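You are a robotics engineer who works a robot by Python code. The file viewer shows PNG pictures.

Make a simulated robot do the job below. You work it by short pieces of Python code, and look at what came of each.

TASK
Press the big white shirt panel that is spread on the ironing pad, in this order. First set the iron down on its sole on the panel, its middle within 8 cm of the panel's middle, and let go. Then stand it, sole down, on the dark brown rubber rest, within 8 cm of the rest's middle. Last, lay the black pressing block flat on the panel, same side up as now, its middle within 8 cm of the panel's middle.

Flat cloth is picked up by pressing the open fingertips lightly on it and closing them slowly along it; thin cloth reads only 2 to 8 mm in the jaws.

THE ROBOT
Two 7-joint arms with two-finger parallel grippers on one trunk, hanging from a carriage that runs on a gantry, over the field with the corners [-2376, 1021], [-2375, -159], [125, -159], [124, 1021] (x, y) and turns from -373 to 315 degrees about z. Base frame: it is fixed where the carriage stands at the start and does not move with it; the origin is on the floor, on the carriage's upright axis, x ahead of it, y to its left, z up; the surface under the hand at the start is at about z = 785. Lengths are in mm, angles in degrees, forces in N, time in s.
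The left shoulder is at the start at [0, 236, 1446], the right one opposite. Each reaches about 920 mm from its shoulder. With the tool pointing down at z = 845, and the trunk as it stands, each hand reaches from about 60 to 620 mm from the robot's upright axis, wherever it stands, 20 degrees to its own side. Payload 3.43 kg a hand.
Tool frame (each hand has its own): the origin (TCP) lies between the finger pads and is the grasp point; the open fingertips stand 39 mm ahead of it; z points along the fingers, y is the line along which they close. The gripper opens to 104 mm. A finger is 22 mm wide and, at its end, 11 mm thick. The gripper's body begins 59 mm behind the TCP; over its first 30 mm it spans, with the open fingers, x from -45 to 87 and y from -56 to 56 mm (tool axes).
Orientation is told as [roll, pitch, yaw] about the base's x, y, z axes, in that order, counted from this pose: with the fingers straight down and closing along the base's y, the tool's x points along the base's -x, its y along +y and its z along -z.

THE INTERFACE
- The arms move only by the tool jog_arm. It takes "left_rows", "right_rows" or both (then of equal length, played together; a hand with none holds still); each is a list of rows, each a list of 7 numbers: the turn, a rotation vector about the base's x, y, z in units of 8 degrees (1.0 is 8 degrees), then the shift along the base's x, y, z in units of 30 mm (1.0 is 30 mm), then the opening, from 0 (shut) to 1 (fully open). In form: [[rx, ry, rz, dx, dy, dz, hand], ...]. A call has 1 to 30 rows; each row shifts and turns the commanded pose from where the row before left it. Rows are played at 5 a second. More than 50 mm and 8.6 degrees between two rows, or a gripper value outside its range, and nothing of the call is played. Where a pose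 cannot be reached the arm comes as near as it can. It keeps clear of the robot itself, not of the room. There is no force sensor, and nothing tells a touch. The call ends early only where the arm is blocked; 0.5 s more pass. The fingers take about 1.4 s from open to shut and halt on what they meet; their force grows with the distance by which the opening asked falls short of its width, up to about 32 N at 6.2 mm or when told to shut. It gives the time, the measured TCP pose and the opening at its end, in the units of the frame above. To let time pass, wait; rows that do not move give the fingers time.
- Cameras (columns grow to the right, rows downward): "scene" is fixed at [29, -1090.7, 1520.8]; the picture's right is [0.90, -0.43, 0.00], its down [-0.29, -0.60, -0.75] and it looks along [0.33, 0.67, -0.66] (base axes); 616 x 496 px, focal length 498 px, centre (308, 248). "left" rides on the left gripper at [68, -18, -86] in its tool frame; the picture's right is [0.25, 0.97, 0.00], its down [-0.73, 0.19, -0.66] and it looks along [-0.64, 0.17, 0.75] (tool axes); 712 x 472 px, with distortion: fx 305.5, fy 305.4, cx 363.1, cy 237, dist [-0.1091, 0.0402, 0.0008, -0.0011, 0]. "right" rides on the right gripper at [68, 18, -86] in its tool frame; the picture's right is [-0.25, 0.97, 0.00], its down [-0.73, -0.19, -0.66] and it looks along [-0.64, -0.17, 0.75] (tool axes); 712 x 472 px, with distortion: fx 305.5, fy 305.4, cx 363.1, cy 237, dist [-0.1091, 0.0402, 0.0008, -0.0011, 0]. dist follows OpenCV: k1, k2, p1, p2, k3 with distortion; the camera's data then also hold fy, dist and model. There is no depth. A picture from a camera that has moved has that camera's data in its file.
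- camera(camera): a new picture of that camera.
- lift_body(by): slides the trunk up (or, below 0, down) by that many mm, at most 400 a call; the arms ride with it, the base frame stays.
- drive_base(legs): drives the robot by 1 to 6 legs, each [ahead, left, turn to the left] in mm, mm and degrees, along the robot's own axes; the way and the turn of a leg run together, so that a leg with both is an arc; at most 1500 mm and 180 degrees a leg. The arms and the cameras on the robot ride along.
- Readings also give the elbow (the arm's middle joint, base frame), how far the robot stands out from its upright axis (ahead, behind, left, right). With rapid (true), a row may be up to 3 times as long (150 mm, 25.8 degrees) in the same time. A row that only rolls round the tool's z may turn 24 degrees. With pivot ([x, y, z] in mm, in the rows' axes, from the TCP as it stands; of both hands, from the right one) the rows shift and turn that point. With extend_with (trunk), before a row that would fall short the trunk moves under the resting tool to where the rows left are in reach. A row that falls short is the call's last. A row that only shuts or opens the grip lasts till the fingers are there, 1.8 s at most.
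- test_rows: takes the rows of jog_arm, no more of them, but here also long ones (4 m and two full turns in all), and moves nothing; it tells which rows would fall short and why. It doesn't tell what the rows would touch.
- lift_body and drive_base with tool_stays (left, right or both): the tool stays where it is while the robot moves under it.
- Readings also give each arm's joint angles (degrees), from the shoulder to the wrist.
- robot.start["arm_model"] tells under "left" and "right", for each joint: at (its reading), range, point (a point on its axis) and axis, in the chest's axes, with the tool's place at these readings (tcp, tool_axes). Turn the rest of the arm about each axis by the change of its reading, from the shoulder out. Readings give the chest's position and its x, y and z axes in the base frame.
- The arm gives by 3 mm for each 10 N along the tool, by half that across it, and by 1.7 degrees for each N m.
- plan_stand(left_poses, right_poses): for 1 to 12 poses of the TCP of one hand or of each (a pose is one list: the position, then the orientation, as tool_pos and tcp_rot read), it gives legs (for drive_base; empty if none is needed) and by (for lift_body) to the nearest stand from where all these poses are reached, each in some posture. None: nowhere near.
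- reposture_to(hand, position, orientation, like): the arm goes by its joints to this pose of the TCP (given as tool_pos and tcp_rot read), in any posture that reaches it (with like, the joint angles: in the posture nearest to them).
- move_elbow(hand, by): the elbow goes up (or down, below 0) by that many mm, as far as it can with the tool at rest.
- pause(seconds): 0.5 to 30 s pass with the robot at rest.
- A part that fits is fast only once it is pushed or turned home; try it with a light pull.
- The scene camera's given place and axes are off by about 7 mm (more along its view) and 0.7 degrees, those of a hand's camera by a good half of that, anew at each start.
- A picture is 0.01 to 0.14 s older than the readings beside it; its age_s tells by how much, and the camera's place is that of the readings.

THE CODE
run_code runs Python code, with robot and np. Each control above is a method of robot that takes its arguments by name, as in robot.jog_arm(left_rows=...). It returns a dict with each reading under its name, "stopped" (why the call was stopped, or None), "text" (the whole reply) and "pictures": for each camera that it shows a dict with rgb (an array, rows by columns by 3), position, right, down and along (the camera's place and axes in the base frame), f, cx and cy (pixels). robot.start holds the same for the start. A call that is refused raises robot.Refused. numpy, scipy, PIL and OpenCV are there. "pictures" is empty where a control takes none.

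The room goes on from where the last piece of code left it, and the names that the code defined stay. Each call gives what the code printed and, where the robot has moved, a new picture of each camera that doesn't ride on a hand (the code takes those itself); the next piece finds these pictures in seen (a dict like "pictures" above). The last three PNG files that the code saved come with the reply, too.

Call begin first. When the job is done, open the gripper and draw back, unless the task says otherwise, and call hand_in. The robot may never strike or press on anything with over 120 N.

Request:
begin()

```text
The code runs in /workdir/runs/start0.
t: 0.0
left_tool_pos: [474.1, -48.8, 1116.4]
left_tcp_rot: [0.1, 0.0, 0.0]
left_finger_gap: 103.8
left_joint angles: [-30.9, 30.9, 1.4, 85.2, 108.0, 161.5, 138.9]
left_elbow: [172.1, 134.3, 1189.7]
right_tool_pos: [257.7, -311.3, 1076.9]
right_tcp_rot: [0.0, 0.0, 0.0]
right_finger_gap: 103.8
right_joint angles: [16.2, -45.1, 40.6, 119.5, 115.3, 153.4, 99.1]
right_elbow: [-87.8, -212.7, 1169.1]
trunk travel left (down, up): [-459.0, 181.0]
robot x, y, heading: [-1.2, 2.8, 0.4]
stands out: [537.0, 195.0, 333.0, 377.0]
chest position: [0.3, -0.5, 1445.1]
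chest axes: [[1.0, 0.0, 0.0], [0.0, 1.0, 0.0], [0.0, 0.0, 1.0]]
at 0 s; pictures: scene
```

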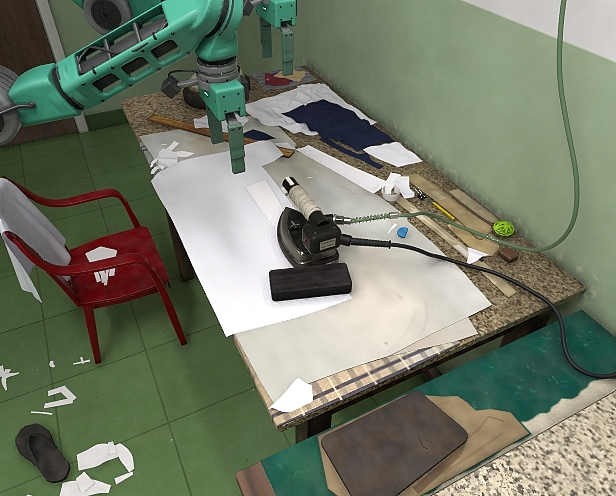

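```python
from PIL import Image
import json
print({k:v for k,v in robot.start.items() if k not in('pictures','text')})
def save(p,name,s=1):
    im=Image.fromarray(p['rgb'])
    if s!=1: im=im.resize((int(im.width*s),int(im.height*s)),Image.LANCZOS)
    im.save(name)
P={}
for c in ['scene','left','right']:
    r=robot.camera(camera=c)
    P[c]=r['pictures'][c]
    print({k:v for k,v in P[c].items() if k!='rgb'})
    save(P[c],c+'.png',2)
```

```text
{'stopped': None, 't': 0.0, 'left_tool_pos': [474.1, -48.8, 1116.4], 'left_tcp_rot': [0.1, 0.0, 0.0], 'left_finger_gap': 103.8, 'left_joint angles': [-30.9, 30.9, 1.4, 85.2, 108.0, 161.5, 138.9], 'left_elbow': [172.1, 134.3, 1189.7], 'right_tool_pos': [257.7, -311.3, 1076.9], 'right_tcp_rot': [0.0, 0.0, 0.0], 'right_finger_gap': 103.8, 'right_joint angles': [16.2, -45.1, 40.6, 119.5, 115.3, 153.4, 99.1], 'right_elbow': [-87.8, -212.7, 1169.1], 'trunk travel left (down, up)': [-459.0, 181.0], 'robot x, y, heading': [-1.2, 2.8, 0.4], 'stands out': [537.0, 195.0, 333.0, 377.0], 'chest position': [0.3, -0.5, 1445.1], 'chest axes': [[1.0, 0.0, 0.0], [0.0, 1.0, 0.0], [0.0, 0.0, 1.0]], 'arm_model': {'left': {'at': [-30.94, 30.85, 1.39, 85.21, 107.99, 161.55, 138.93], 'range': [[-107.0, 107.0], [-66.0, 124.0], [-26.0, 95.0], [2.0, 147.0], [-164.0, 164.0], [-164.0, 164.0], [-172.0, 172.0]], 'point': [[0.0, 235.9, 102.8], [0.0, 235.9, 0.0], [71.1, 193.3, -138.8], [172.3, 132.6, -255.5], [278.9, 68.7, -233.3], [473.8, -48.1, -115.2], [473.8, -48.1, -185.2]], 'axis': [[0.0, 0.0, 1.0], [-0.5142, -0.8577, 0.0], [-0.5142, -0.8577, 0.0], [-0.5142, -0.8577, 0.0], [-0.7611, 0.4562, -0.4611], [-0.5689, 0.6528, 0.5002], [0.0, -0.0001, 1.0]], 'slides': [False, False, False, False, False, False, False], 'tcp': [473.8, -48.1, -329.7], 'tool_axes':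 [[-1.0, 0.0, 0.0], [0.0, 1.0, 0.0001], [0.0, 0.0001, -1.0]]}, 'right': {'at': [16.23, -45.13, 40.57, 119.45, 115.29, 153.43, 99.08], 'range': [[-107.0, 107.0], [-66.0, 124.0], [-26.0, 95.0], [2.0, 147.0], [-164.0, 164.0], [-164.0, 164.0], [-172.0, 172.0]], 'point': [[0.0, -235.9, 102.8], [0.0, -235.9, 0.0], [-110.0, -203.9, -114.1], [-86.5, -210.7, -278.2], [33.6, -245.7, -261.6], [256.7, -310.6, -153.8], [256.7, -310.6, -223.8]], 'axis': [[0.0, 0.0, -1.0], [-0.2794, -0.9602, 0.0], [-0.2794, -0.9602, 0.0], [-0.2794, -0.9602, 0.0], [0.871, -0.2535, 0.4208], [0.8554, 0.1364, -0.4998], [0.0004, 0.0003, -1.0]], 'slides': [False, False, False, False, False, False, False], 'tcp': [256.8, -310.6, -368.3], 'tool_axes': [[-1.0, 0.0004, -0.0004], [0.0004, 1.0, 0.0003], [0.0004, 0.0003, -1.0]]}}}
{'position': array([   29. , -1090.7,  1520.8]), 'right': array([ 0.9006, -0.4346,  0.    ]), 'down': array([-0.2881, -0.597 , -0.7487]), 'along': array([ 0.3254,  0.6743, -0.6629]), 'f': 498.3, 'cx': 308.0, 'cy': 248.0, 'age_s': 0.073}
{'position': array([ 405.9,  -65.6, 1202.8]), 'right': array([-0.2538,  0.9673, -0.001 ]), 'down': array([0.7294, 0.1921, 0.6565]), 'along': array([ 0.6353,  0.1658, -0.7543]), 'f': 305.5, 'cx': 363.1, 'cy': 237.0, 'fy': 305.4, 'dist': array([-0.1091,  0.0402,  0.0008, -0.0011,  0.    ]), 'model': 'radial', 'age_s': 0.03}
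{'position': array([ 189.2, -292.1, 1165.6]), 'right': array([0.2527, 0.9675, 0.0016]), 'down': array([ 0.7295, -0.1917,  0.6566]), 'along': array([ 0.6355, -0.1648, -0.7543]), 'f': 305.5, 'cx': 363.1, 'cy': 237.0, 'fy': 305.4, 'dist': array([-0.1091,  0.0402,  0.0008, -0.0011,  0.    ]), 'model': 'radial', 'age_s': 0.046}
at 0 s; pictures: scene.png, left.png, right.png
```

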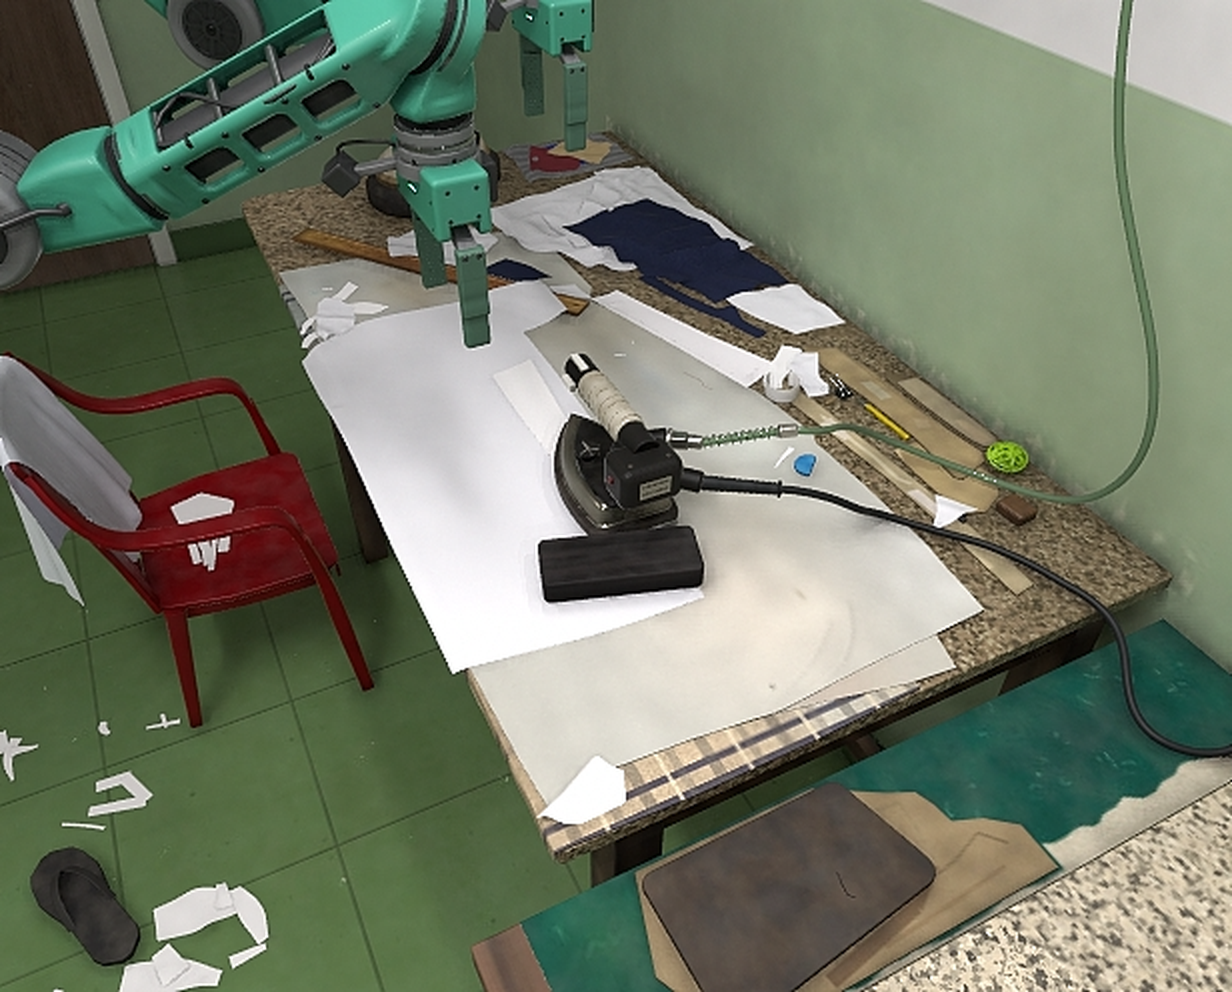

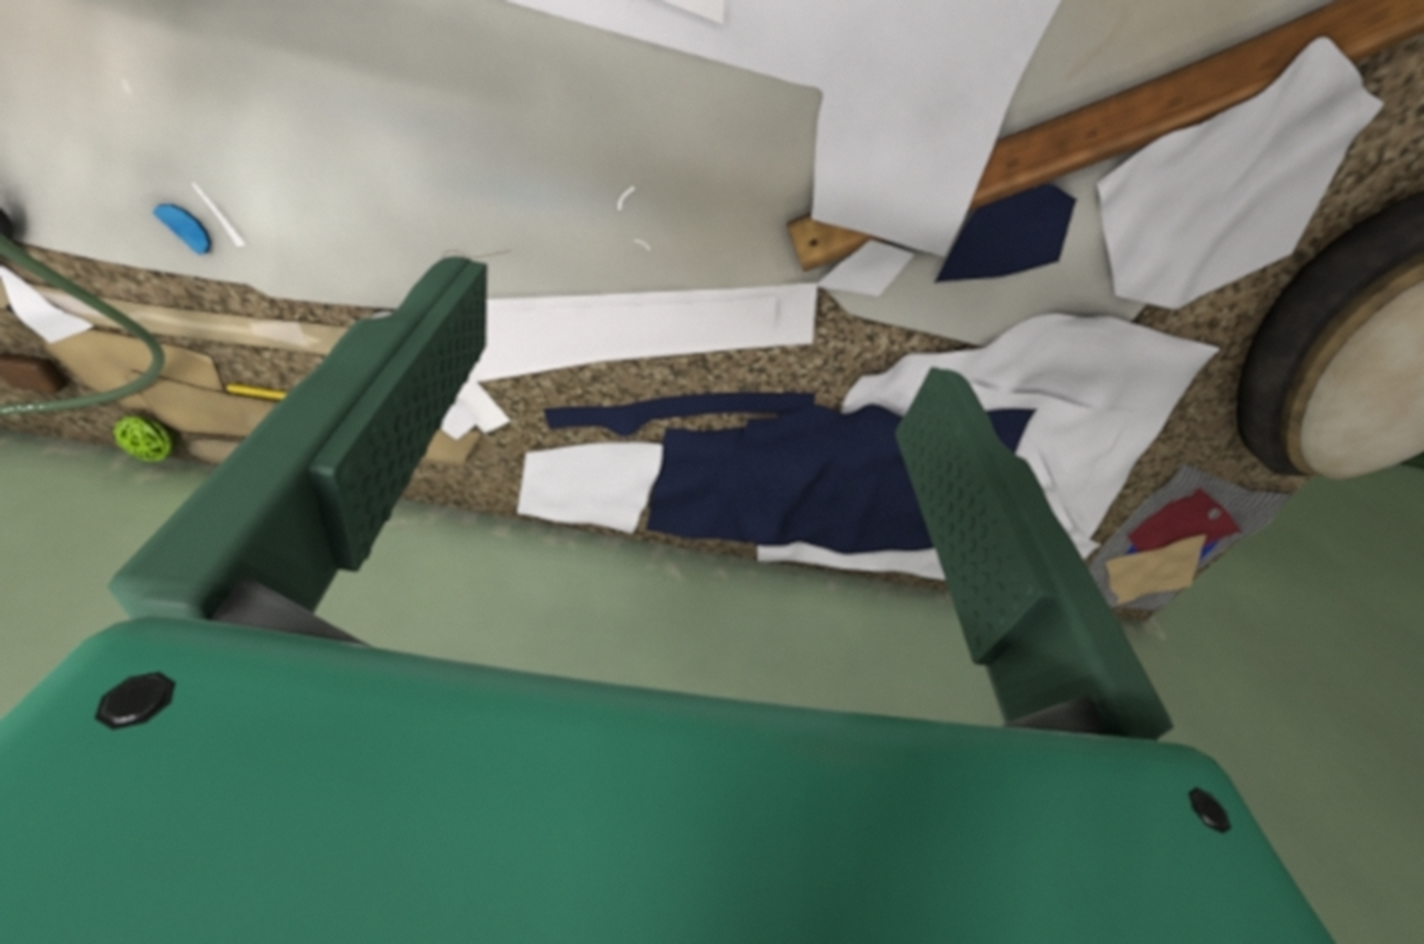

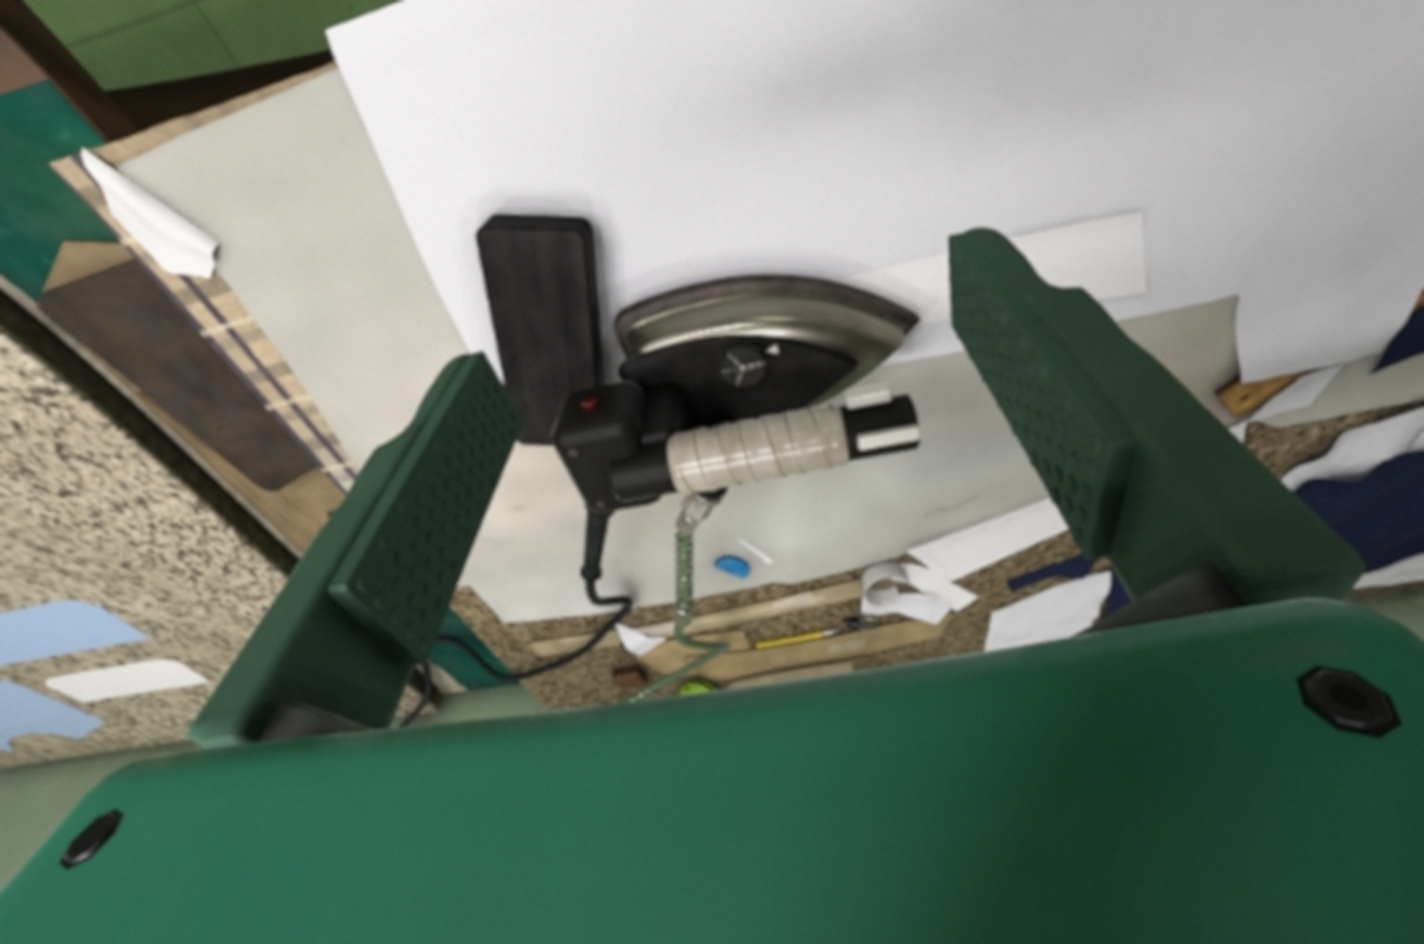

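```python
import cv2
from scipy.spatial.transform import Rotation as Rot
np.set_printoptions(precision=1,suppress=True)
def ray(p,u,v):
    if 'dist' in p:
        K=np.array([[p['f'],0,p['cx']],[0,p['fy'],p['cy']],[0,0,1]])
        x,y=cv2.undistortPointsIter(np.array([[[u,v]]],float),K,np.array(p['dist']),None,None,(3,100,1e-9))[0,0]
    else:
        x=(u-p['cx'])/p['f'];y=(v-p['cy'])/p['f']
    d=x*np.array(p['right'])+y*np.array(p['down'])+np.array(p['along'])
    return np.array(p['position'],float),d/np.linalg.norm(d)
def onz(p,u,v,z):
    o,d=ray(p,u,v); return o+d*(z-o[2])/d[2]
def proj(p,X):
    X=np.atleast_2d(X).astype(float)-p['position']
    c=np.stack([X@p['right'],X@p['down'],X@p['along']],1)
    x=c[:,0]/c[:,2];y=c[:,1]/c[:,2]
    if 'dist' in p:
        k1,k2,p1,p2,k3=p['dist'];r2=x*x+y*y
        g=1+k1*r2+k2*r2*r2+k3*r2**3
        xd=x*g+2*p1*x*y+p2*(r2+2*x*x);yd=y*g+p1*(r2+2*y*y)+2*p2*x*y
        return np.stack([xd*p['f']+p['cx'],yd*p['fy']+p['cy']],1)
    return np.stack([x*p['f']+p['cx'],y*p['f']+p['cy']],1)
def tri(obs):
    A=np.zeros((3,3));b=np.zeros(3);R=[]
    for p,u,v in obs:
        o,d=ray(p,u,v);M=np.eye(3)-np.outer(d,d);A+=M;b+=M@o;R.append((o,M))
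    X=np.linalg.solve(A,b)
    return X,[round(float(np.linalg.norm(M@(X-o))),1) for o,M in R]
def ortho(p,z,x0,x1,y0,y1,s=1.0,grid=100):
    # image: up=+x, left=+y
    xs=np.arange(x1,x0,-1/s);ys=np.arange(y1,y0,-1/s)
    XX,YY=np.meshgrid(xs,ys,indexing='ij')
    X=np.stack([XX.ravel(),YY.ravel(),np.full(XX.size,z)],1)
    uv=proj(p,X).astype(np.float32)
    dep=(X-p['position'])@p['along']
    rr=np.linalg.norm(X-p['position'],axis=1)
    uv[dep<0.35*rr]=-10
    im=cv2.remap(p['rgb'],uv[:,0].reshape(XX.shape),uv[:,1].reshape(XX.shape),cv2.INTER_CUBIC)
    im=np.ascontiguousarray(im)
    if grid:
        for x in range(int(np.ceil(x0/grid)*grid),int(x1)+1,grid):
            r=int((x1-x)*s);cv2.line(im,(0,r),(im.shape[1],r),(255,255,0),1);cv2.putText(im,'x%d'%x,(2,r-2),0,0.45,(255,0,0),1)
        for y in range(int(np.ceil(y0/grid)*grid),int(y1)+1,grid):
            c=int((y1-y)*s);cv2.line(im,(c,0),(c,im.shape[0]),(255,255,0),1);cv2.putText(im,'y%d'%y,(c+2,12),0,0.45,(255,0,0),1)
    return im
S=P['scene'];R0=P['right'];L0=P['left']
print('panel corner',tri([(S,453/2,671/2),(R0,327/2,32/2)]))
print('panel armhole corner',tri([(S,525/2,332/2),(R0,1237/2,296/2),(L0,821/2,91/2)]))
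print('blue',tri([(S,805/2,464/2),(R0,732/2,566/2),(L0,183/2,228/2)]))
print('strip corner',tri([(S,493/2,374/2),(R0,1142/2,211/2)]))
print('handle tip',tri([(S,577/2,362/2),(R0,915/2,422/2)]))
print('red',tri([(S,610/2,480/2),(R0,589/2,404/2)]))
Image.fromarray(ortho(S,785,-50,1000,-1100,500,0.9)).save('o1.png')
Image.fromarray(ortho(R0,785,-50,1000,-1100,500,0.9)).save('o2.png')
```

```text
panel corner (array([ 151.5, -499.1,  786.2]), [4.6, 4.6])
panel armhole corner (array([435.1,   6.3, 790.8]), [13.0, 1.6, 11.6])
blue (array([ 615.4, -393.9,  793.8]), [9.3, 3.3, 10.2])
strip corner (array([349.9, -77.6, 801. ]), [6.0, 6.0])
handle tip (array([ 392.7, -243.7,  906.5]), [3.8, 3.8])
red (array([ 352.5, -414.6,  882.3]), [4.6, 4.6])
at 0 s; pictures: o1.png, o2.png
```

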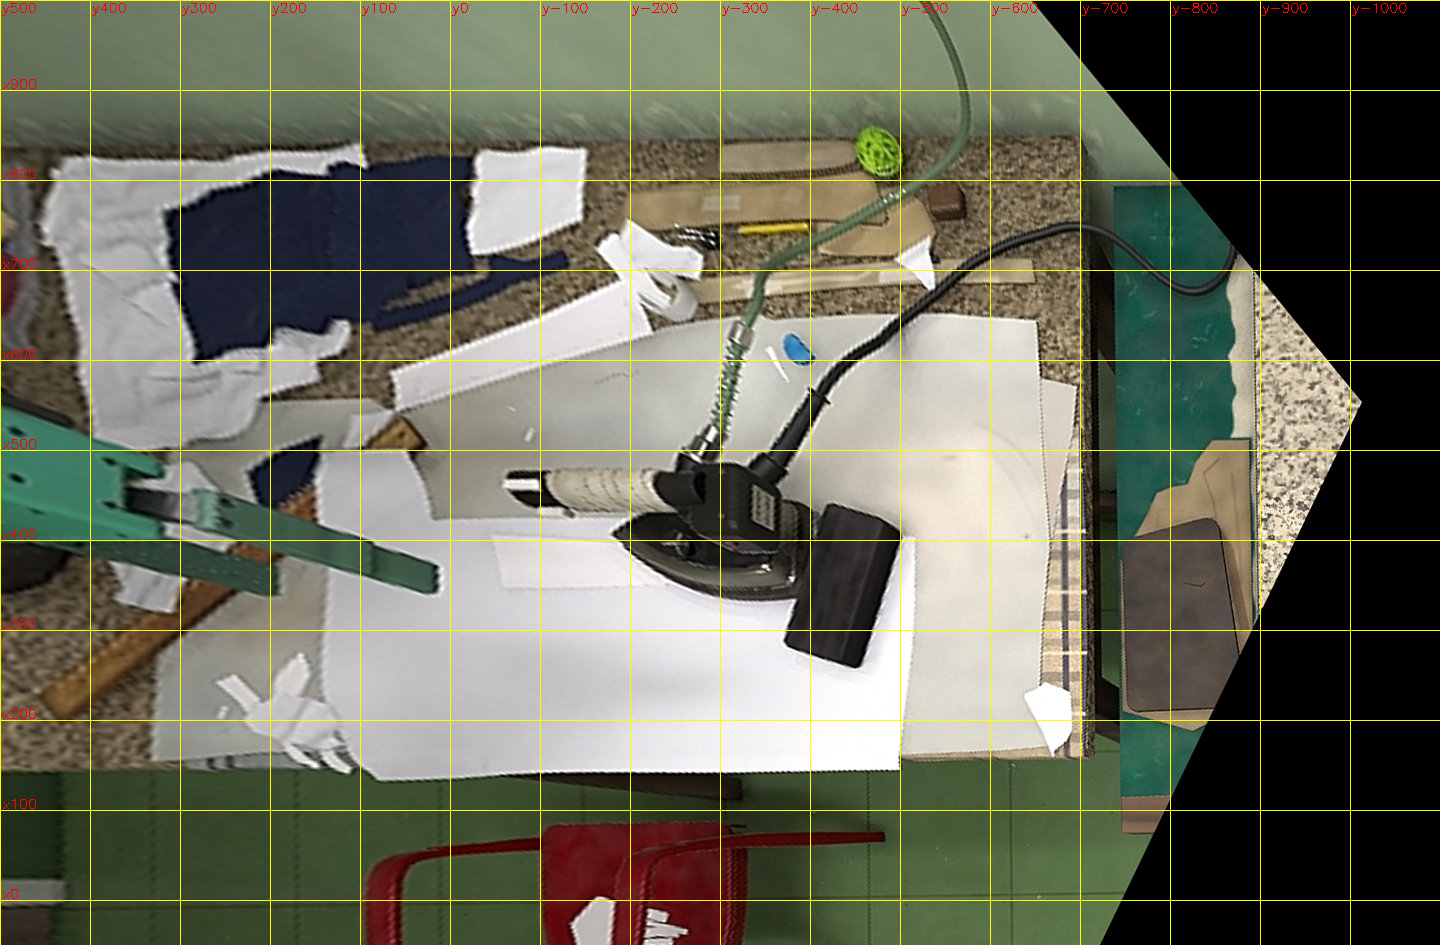

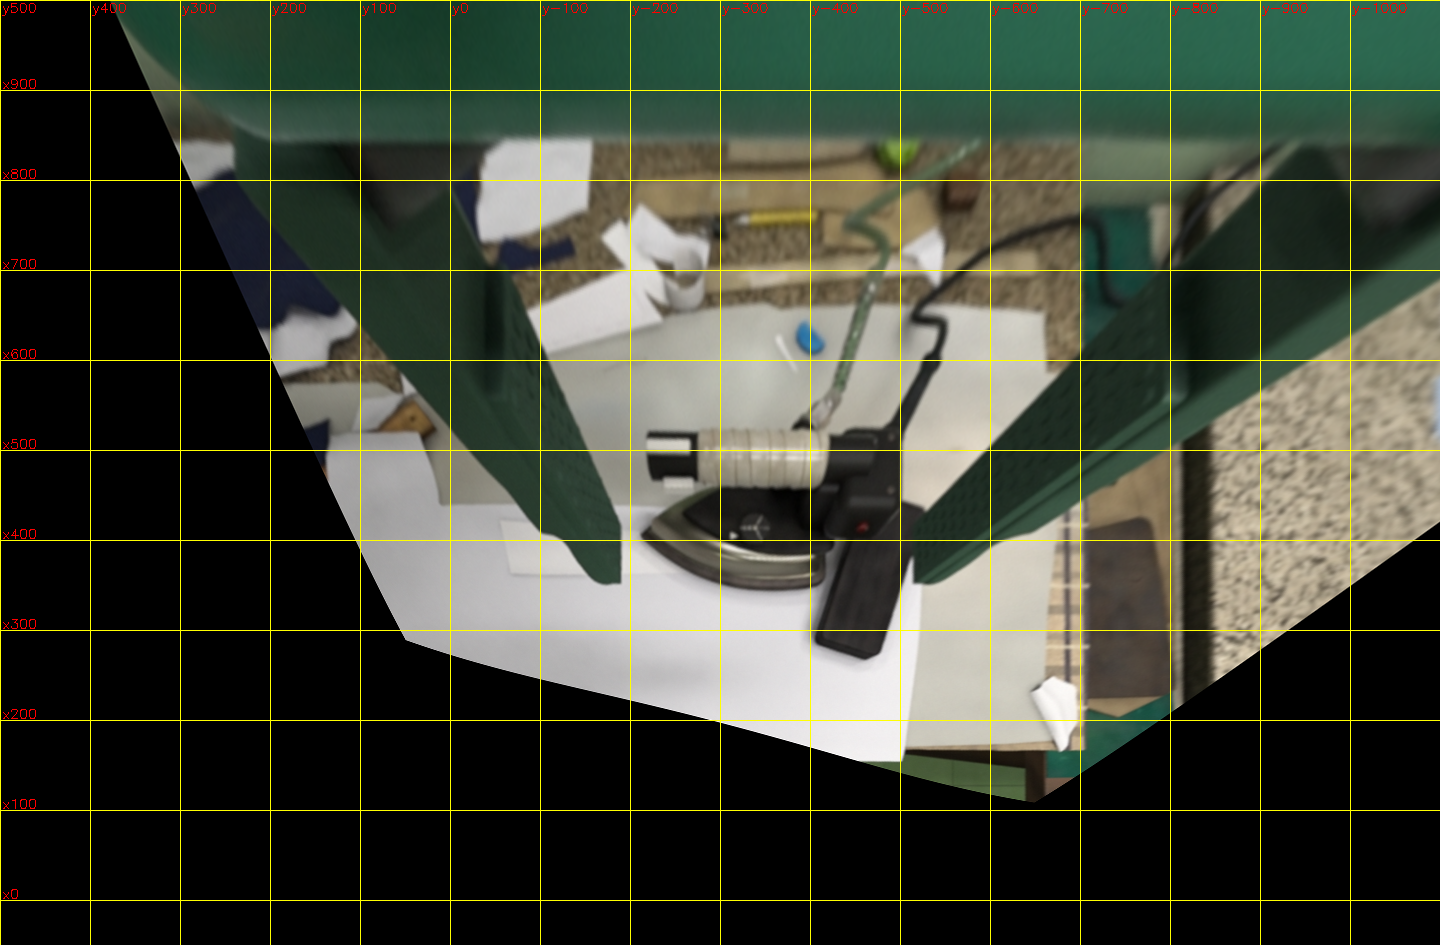

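```python
print('rest far corner',tri([(S,934/2,877/2),(R0,275/2,489/2)]))
print('bench near corner',tri([(S,520/2,923/2),(R0,50/2,82/2)]))
def crop(p,box,s,name):
    im=Image.fromarray(p['rgb']).crop(box); im=im.resize((int(im.width*s),int(im.height*s)),Image.BICUBIC); im.save(name)
crop(S,(240,160,420,320),7,'c1.png')
crop(R0,(220,90,480,330),5,'c2.png')
```

```text
rest far corner (array([ 453.9, -833.3,  729.1]), [5.0, 5.0])
bench near corner (array([ 126. , -719.1,  725.6]), [3.9, 3.9])
at 0 s; pictures: c1.png, c2.png
```

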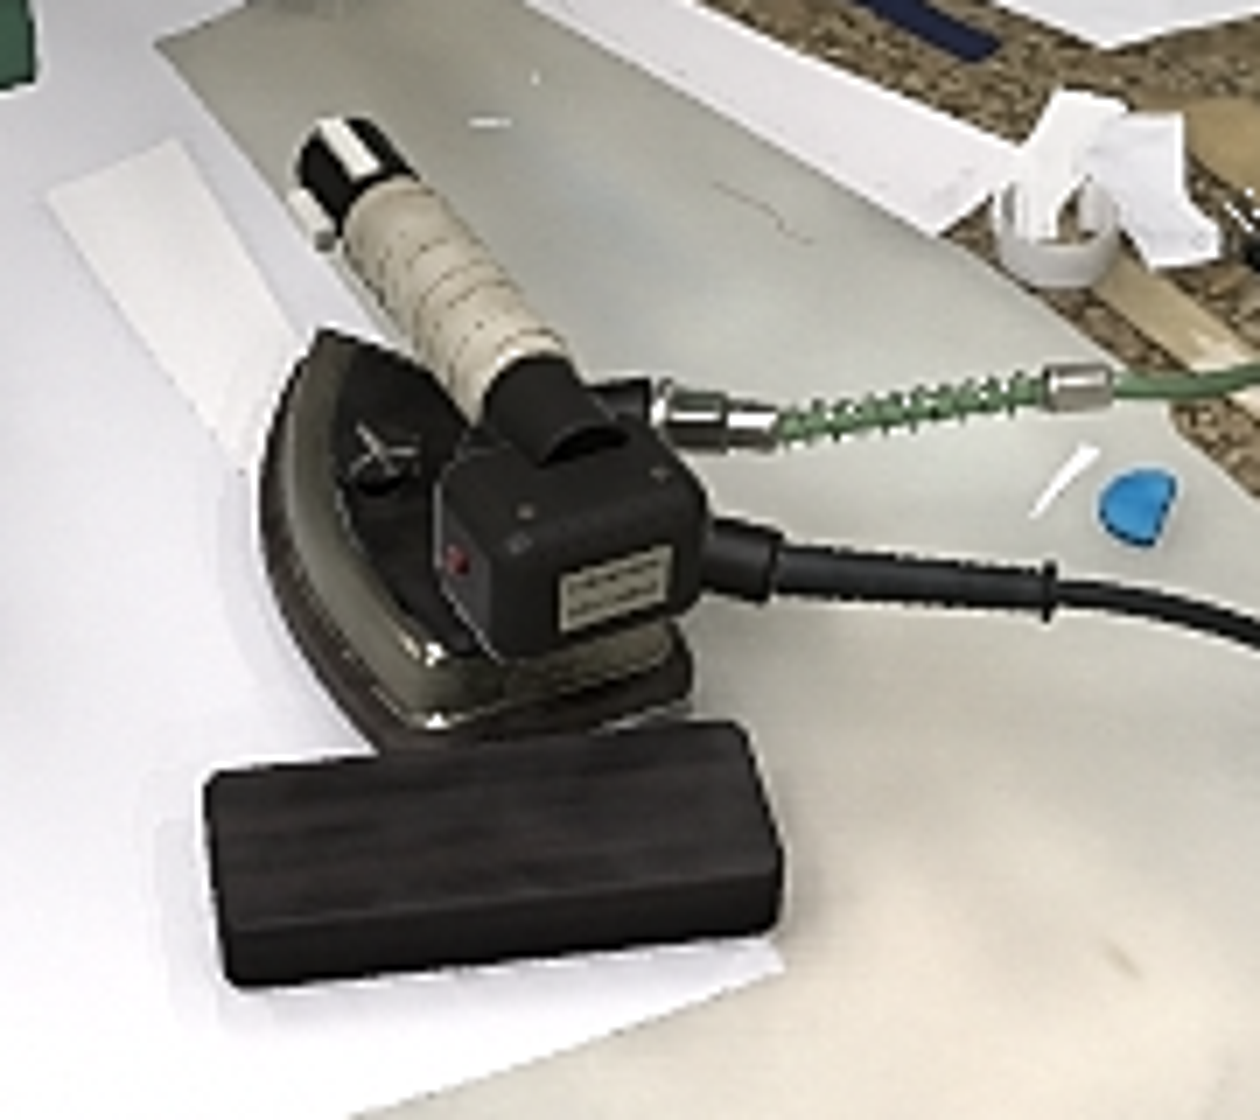

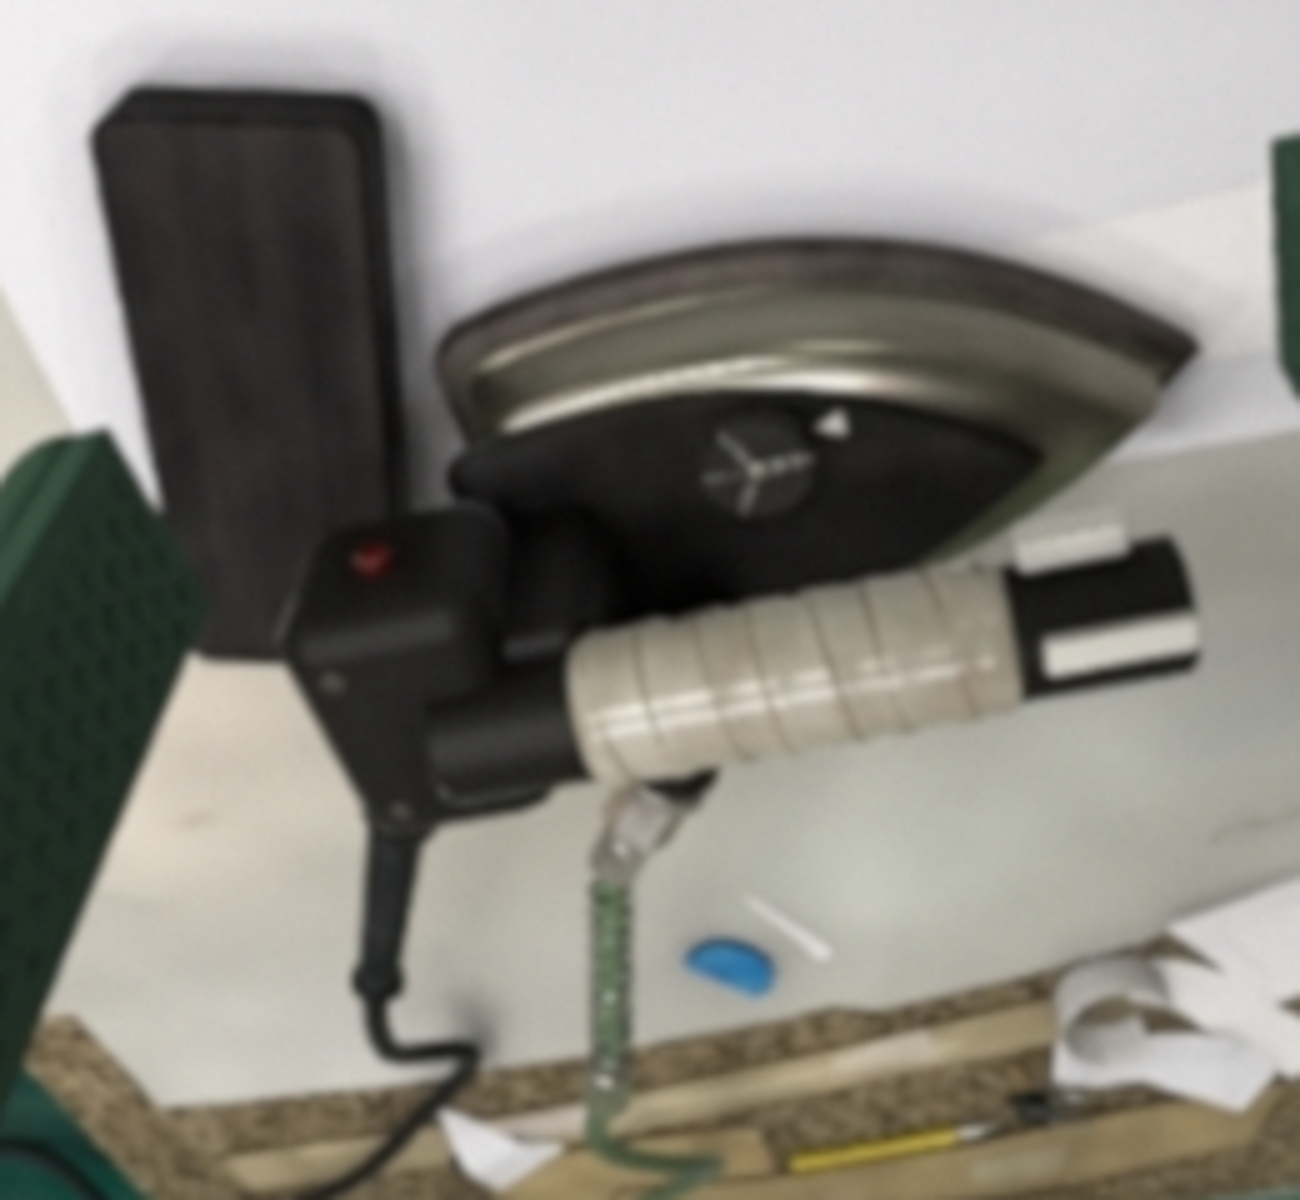

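```python
D0=np.diag([-1.,1,-1])
def RM(rpy): return Rot.from_euler('xyz',rpy,degrees=True)
last=robot.camera(camera='scene')
print(last.keys())
state={k:v for k,v in robot.start.items()}
grip={'left':1.0,'right':1.0}
def upd(r):
    for k,v in r.items():
        if k not in('pictures','text'): state[k]=v
    return r
def pose(h): return np.array(state[h+'_tool_pos'],float),np.array(state[h+'_tcp_rot'],float)
def mkrows(p0,r0,p1,r1,g,step=25,astep=5,ease=True):
    dp=np.array(p1,float)-p0
    rv=(RM(r1)*RM(r0).inv()).as_rotvec(degrees=True)
    n=max(1,int(np.ceil(max(np.linalg.norm(dp)/step,np.linalg.norm(rv)/astep))))
    if ease and n>=2:
        w=np.array([0.33,0.67]+[1]*(n-1)+[0.67,0.33])
    else: w=np.ones(n)
    w=w/w.sum()
    return [list(map(float,np.r_[rv*k/8,dp*k/30,g])) for k in w]
def show(h='right'):
    print(h,'t',state['t'],state[h+'_tool_pos'],state[h+'_tcp_rot'],'gap',state[h+'_finger_gap'],'J',state[h+'_joint angles'],'elb',state[h+'_elbow'],'stopped',state.get('stopped'))
def play(h,rows,**kw):
    for i in range(0,len(rows),30):
        r=upd(robot.jog_arm(**{h+'_rows':rows[i:i+30]},**kw))
        if r['stopped']:
            print('STOPPED',r['text']);break
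    return r
def go(h,p=None,rot=None,g=None,step=25,astep=5,**kw):
    p0,r0=pose(h)
    if g is not None: grip[h]=g
    rows=mkrows(p0,r0,p0 if p is None else p,r0 if rot is None else rot,grip[h],step,astep)
    r=play(h,rows,**kw);show(h);return r
def test(h,wps):
    p0,r0=pose(h);rows=[]
    for p,r in wps:
        rows+=mkrows(p0,r0,p,r,grip[h],step=120,astep=25,ease=False);p0,r0=np.array(p,float),r
    print(len(rows),robot.test_rows(**{h+'_rows':rows})['text'])
test('left',[([330,230,1130],[0,0,0])])
test('right',[([395,-330,1060],[0,0,90]),([395,-330,905],[0,0,90])])
test('right',[([395,-330,1060],[0,0,-90]),([395,-330,905],[0,0,-90])])
for y0,y1 in [(90,180),(90,0),(-90,0),(-90,-180)]:
    r=robot.plan_stand(right_poses=[[395,-330,905,0,0,y0],[290,-190,905,0,0,y0],[340,-780,850,0,0,y1],[340,-780,1000,0,0,y1]])
    print(y0,y1,r['text'])
```

```text
dict_keys(['stopped', 'text', 'taken', 'pictures'])
3 every row is in reach
6 every row is in reach
6 right hand would fall short: row 4, 5, 6 (row 4: joint 6, 7 at its end (1 is at the shoulder); short by 15.0 mm and 10.0 degrees; another posture of the arm reaches the last pose; with extend_with the robot looks for a place from which the rows are in reach)
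90 180 legs: [[75.0, -75.0, 0.0]]
by: -200.0
90 0 legs: [[75.0, -75.0, 0.0]]
by: -200.0
-90 0 legs: [[75.0, -75.0, 0.0]]
by: -200.0
-90 -180 legs: [[75.0, -75.0, 0.0]]
by: -200.0
at 0 s; pictures: scene
```

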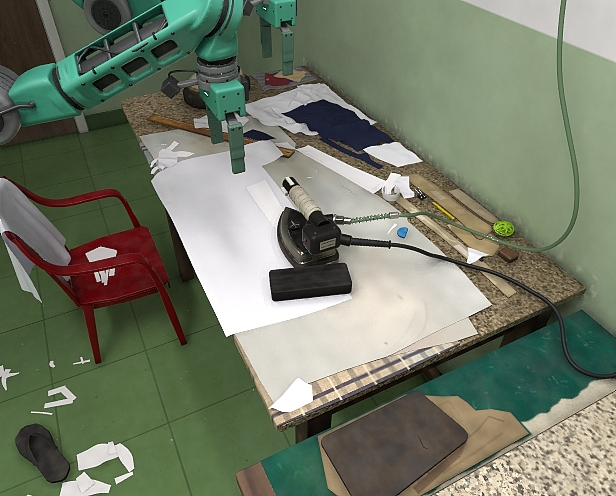

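```python
test('left',[([300,200,1150],[0,0,-70])])
r=go('left',[300,200,1150],[0,0,-70],step=35,astep=7)
V=[]
def cam(c,name=None,s=2):
    p=robot.camera(camera=c)['pictures'][c]
    p['cam']=c
    if c!='scene': p['tcp']=pose(c)
    V.append(p)
    if name: save(p,name,s)
    print('view',len(V)-1,c,p['position'])
    return p
L1=cam('left','l.png')
```

```text
3 every row is in reach
left t 3.2 [300.4, 200.5, 1151.6] [-0.2, -0.2, -69.8] gap 103.8 J [-6.5, -60.4, 79.3, 96.6, 114.0, 155.2, 50.6] elb [-50.4, 241.4, 1239.3] stopped None
view 0 left [ 259.6  257.5 1236.8]
at 3 s; pictures: scene, l.png
```

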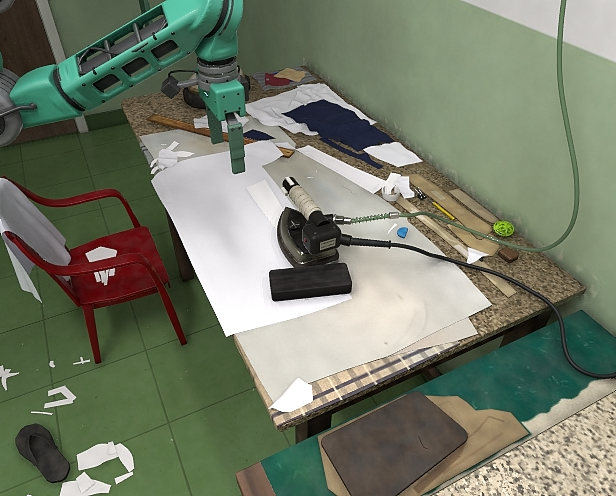

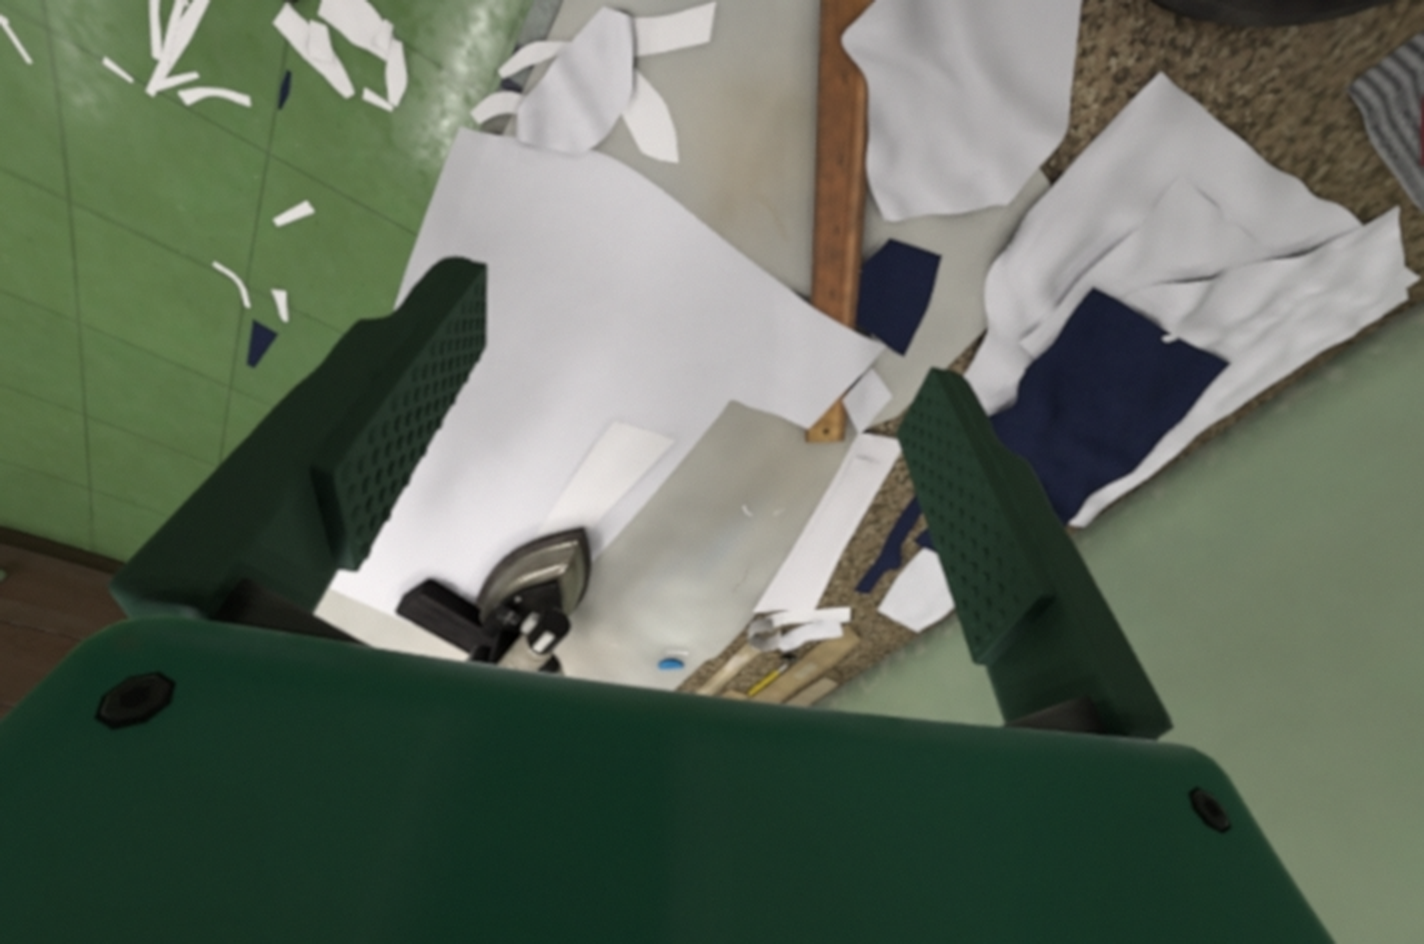

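```python
R0['cam']='right';R0['tcp']=(np.array(robot.start['right_tool_pos']),np.array(robot.start['right_tcp_rot']))
test('right',[([250,-560,1130],[0,0,-20]),([230,-720,1130],[0,0,0])])
r=go('right',[250,-560,1130],[0,0,-20],step=35,astep=7)
R1=cam('right','r1.png')
r=go('right',[230,-720,1130],[0,0,0],step=35,astep=7)
R2=cam('right','r2.png')
```

```text
5 every row is in reach
right t 5.9 [248.1, -559.0, 1129.9] [0.1, 0.2, -20.0] gap 103.8 J [52.5, -21.0, 52.3, 86.9, 104.7, 165.1, 72.2] elb [33.7, -280.5, 1201.0] stopped None
view 1 right [ 190.7 -519.4 1217.9]
right t 7.9 [232.1, -721.6, 1129.5] [0.0, 0.0, -0.2] gap 103.8 J [64.5, 10.5, 38.7, 63.7, 119.6, 148.4, 55.3] elb [74.2, -393.3, 1233.3] stopped None
view 2 right [ 164.  -703.6 1218.1]
at 8 s; pictures: scene, r1.png, r2.png
```

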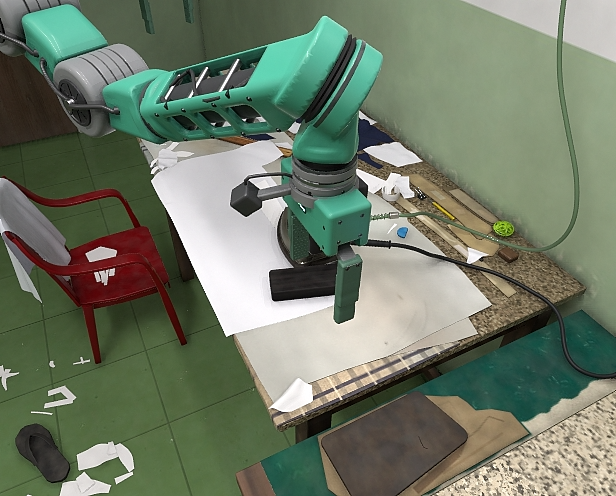

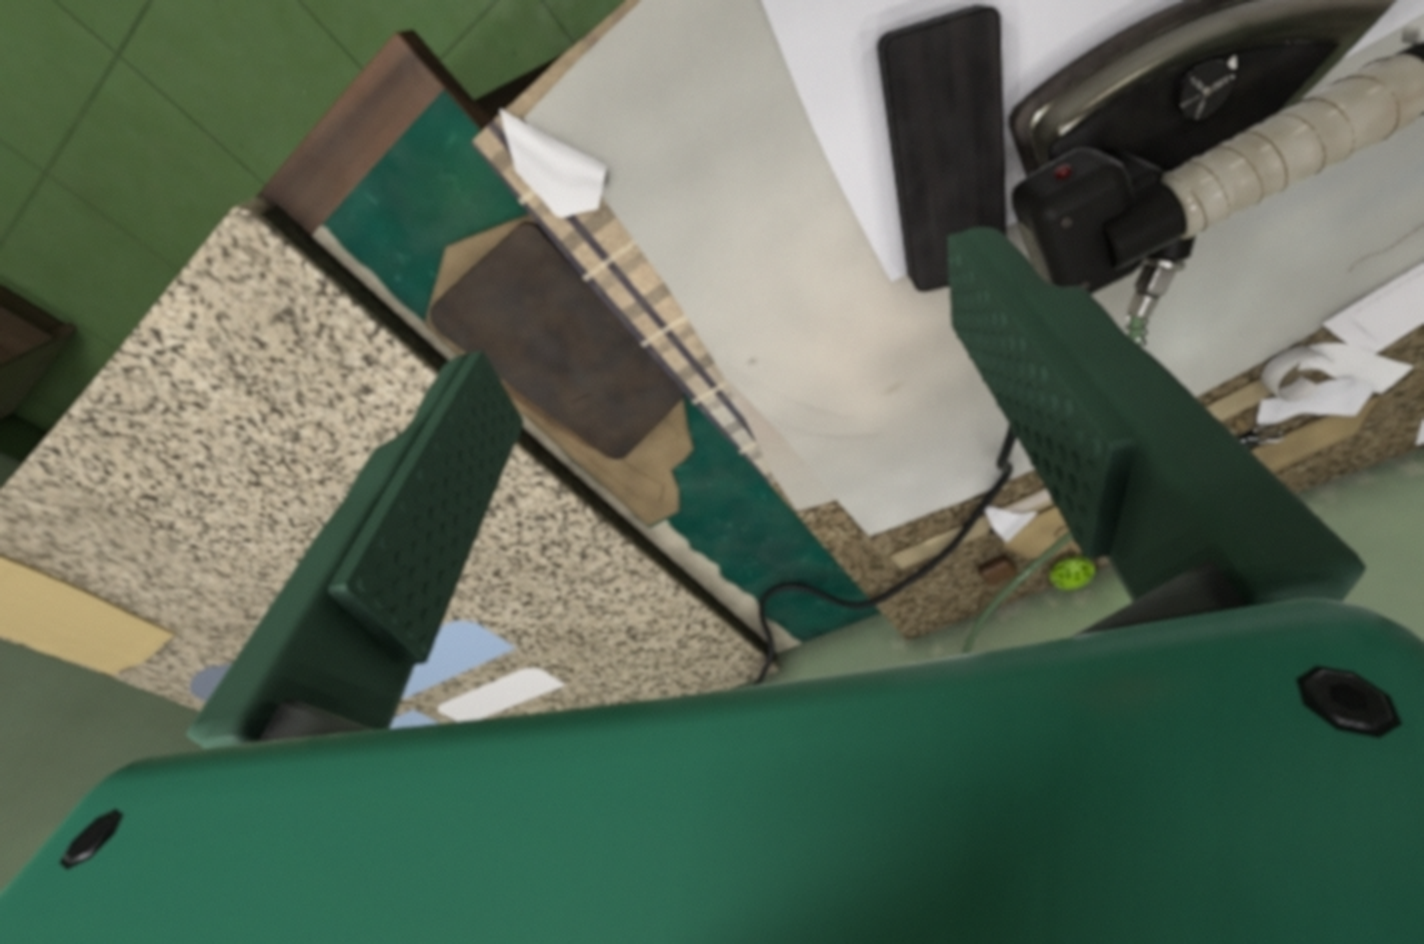

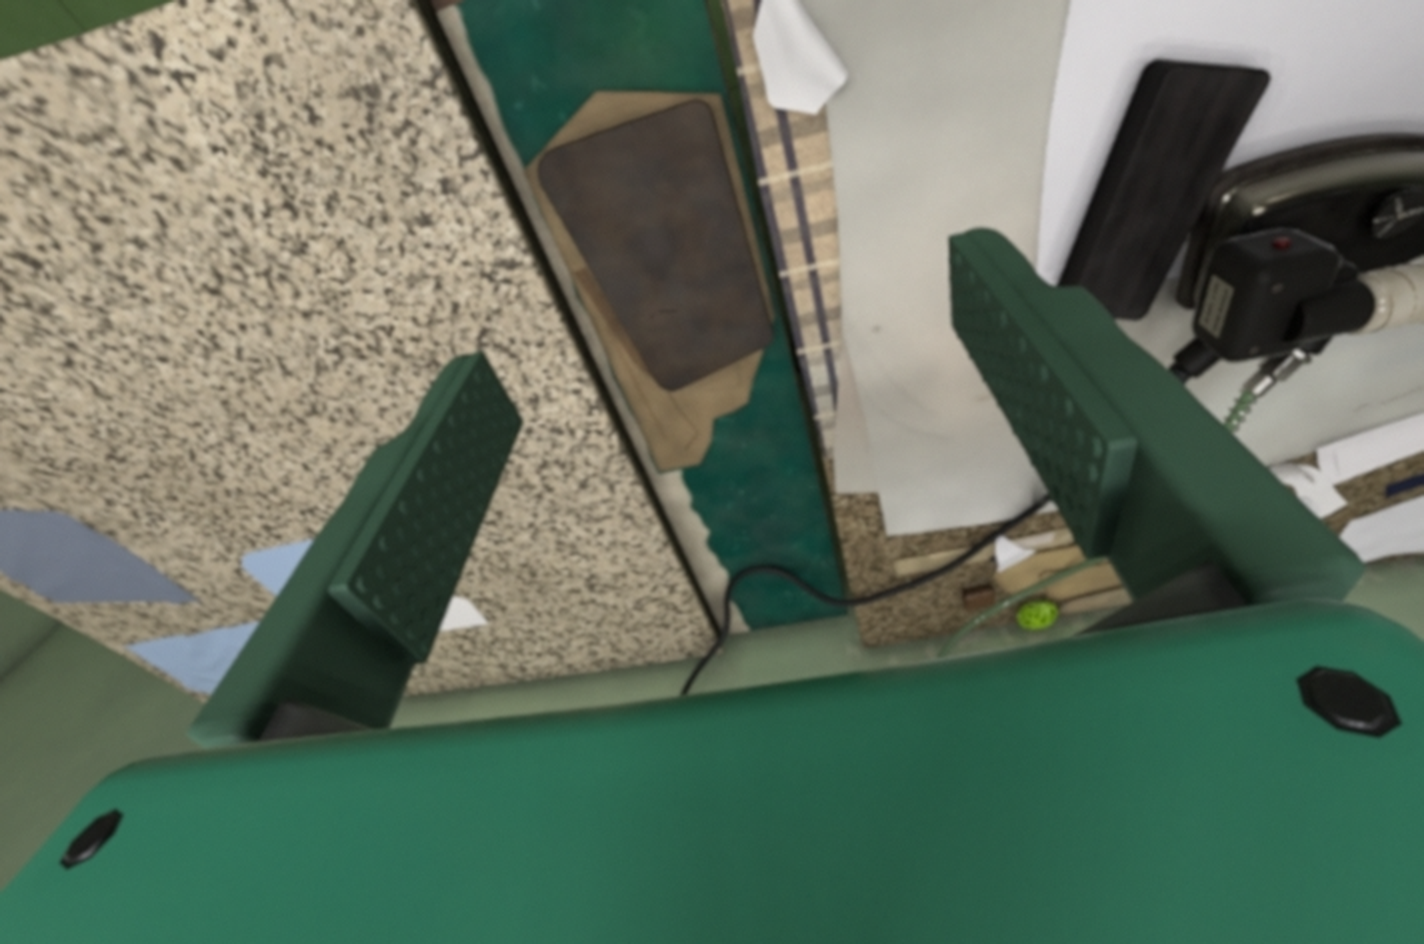

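```python
def patch(p,z,x0,x1,y0,y1,s=0.7):
    return cv2.cvtColor(ortho(p,z,x0,x1,y0,y1,s,0),cv2.COLOR_RGB2GRAY).astype(np.float32)
def sweep(pa,pb,box,zs,m=12):
    x0,x1,y0,y1=box;out=[]
    for z in zs:
        a=patch(pa,z,x0,x1,y0,y1,1.0);b=patch(pb,z,x0-m,x1+m,y0-m,y1+m,1.0)
        a=a-cv2.GaussianBlur(a,(0,0),12);b=b-cv2.GaussianBlur(b,(0,0),12)
        c=cv2.matchTemplate(b,a,cv2.TM_CCOEFF_NORMED);i,j=np.unravel_index(c.argmax(),c.shape)
        out.append((z,round(float(c.max()),2),int(m-i),int(m-j)))
    print(out)
sweep(R1,R2,(190,300,-1000,-880),range(770,850,8))
sweep(R1,R2,(200,420,-700,-640),range(770,800,4))
print('rest c1',tri([(R1,618/2,458/2),(R2,672/2,389/2),(R0,275/2,489/2)]))
print('rest c2',tri([(R1,431/2,315/2),(R2,539/2,166/2)]))
print('rest c3',tri([(R1,531/2,222/2),(R2,708/2,101/2)]))
print('red',tri([(R1,1063/2,173/2),(R2,1282/2,243/2),(R0,589/2,404/2)]))
print('dial',tri([(R1,1206/2,89/2),(R2,1397/2,213/2),(R0,742/2,367/2)]))
print('spot',tri([(R1,752/2,361/2),(R2,877/2,328/2)]))
a=ortho(R2,730,100,600,-950,-600,2,50);b=ortho(R1,730,100,600,-950,-600,2,50)
Image.fromarray(np.hstack([a,b])).save('o1.png')
a=ortho(R2,785,100,600,-950,-600,2,50);b=ortho(R1,785,100,600,-950,-600,2,50)
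Image.fromarray(np.hstack([a,b])).save('o2.png')
```

```text
[(770, 0.71, 1, -6), (778, 0.61, 0, -10), (786, 0.6, -1, -12), (794, 0.3, -1, -12), (802, 0.12, -11, 12), (810, 0.15, -12, 7), (818, 0.12, -12, 3), (826, 0.14, -12, -2), (834, 0.13, -12, -5), (842, 0.11, -12, -10)]
[(770, 0.94, 2, 5), (774, 0.95, 2, 3), (778, 0.95, 2, 2), (782, 0.95, 2, 0), (786, 0.95, 1, -2), (790, 0.95, 1, -3), (794, 0.94, 1, -5), (798, 0.93, 0, -7)]
rest c1 (array([ 458.5, -836.6,  730.4]), [3.3, 1.8, 1.7])
rest c2 (array([ 239.6, -869.8,  729.5]), [2.1, 2.1])
rest c3 (array([ 232.4, -734.7,  734.7]), [0.2, 0.2])
red (array([ 360.2, -417.1,  878.3]), [0.2, 0.2, 0.1])
dial (array([ 374.8, -330.2,  849.8]), [1.1, 0.7, 0.9])
spot (array([ 412.1, -646.7,  785.5]), [0.5, 0.5])
at 8 s; pictures: o1.png, o2.png
```

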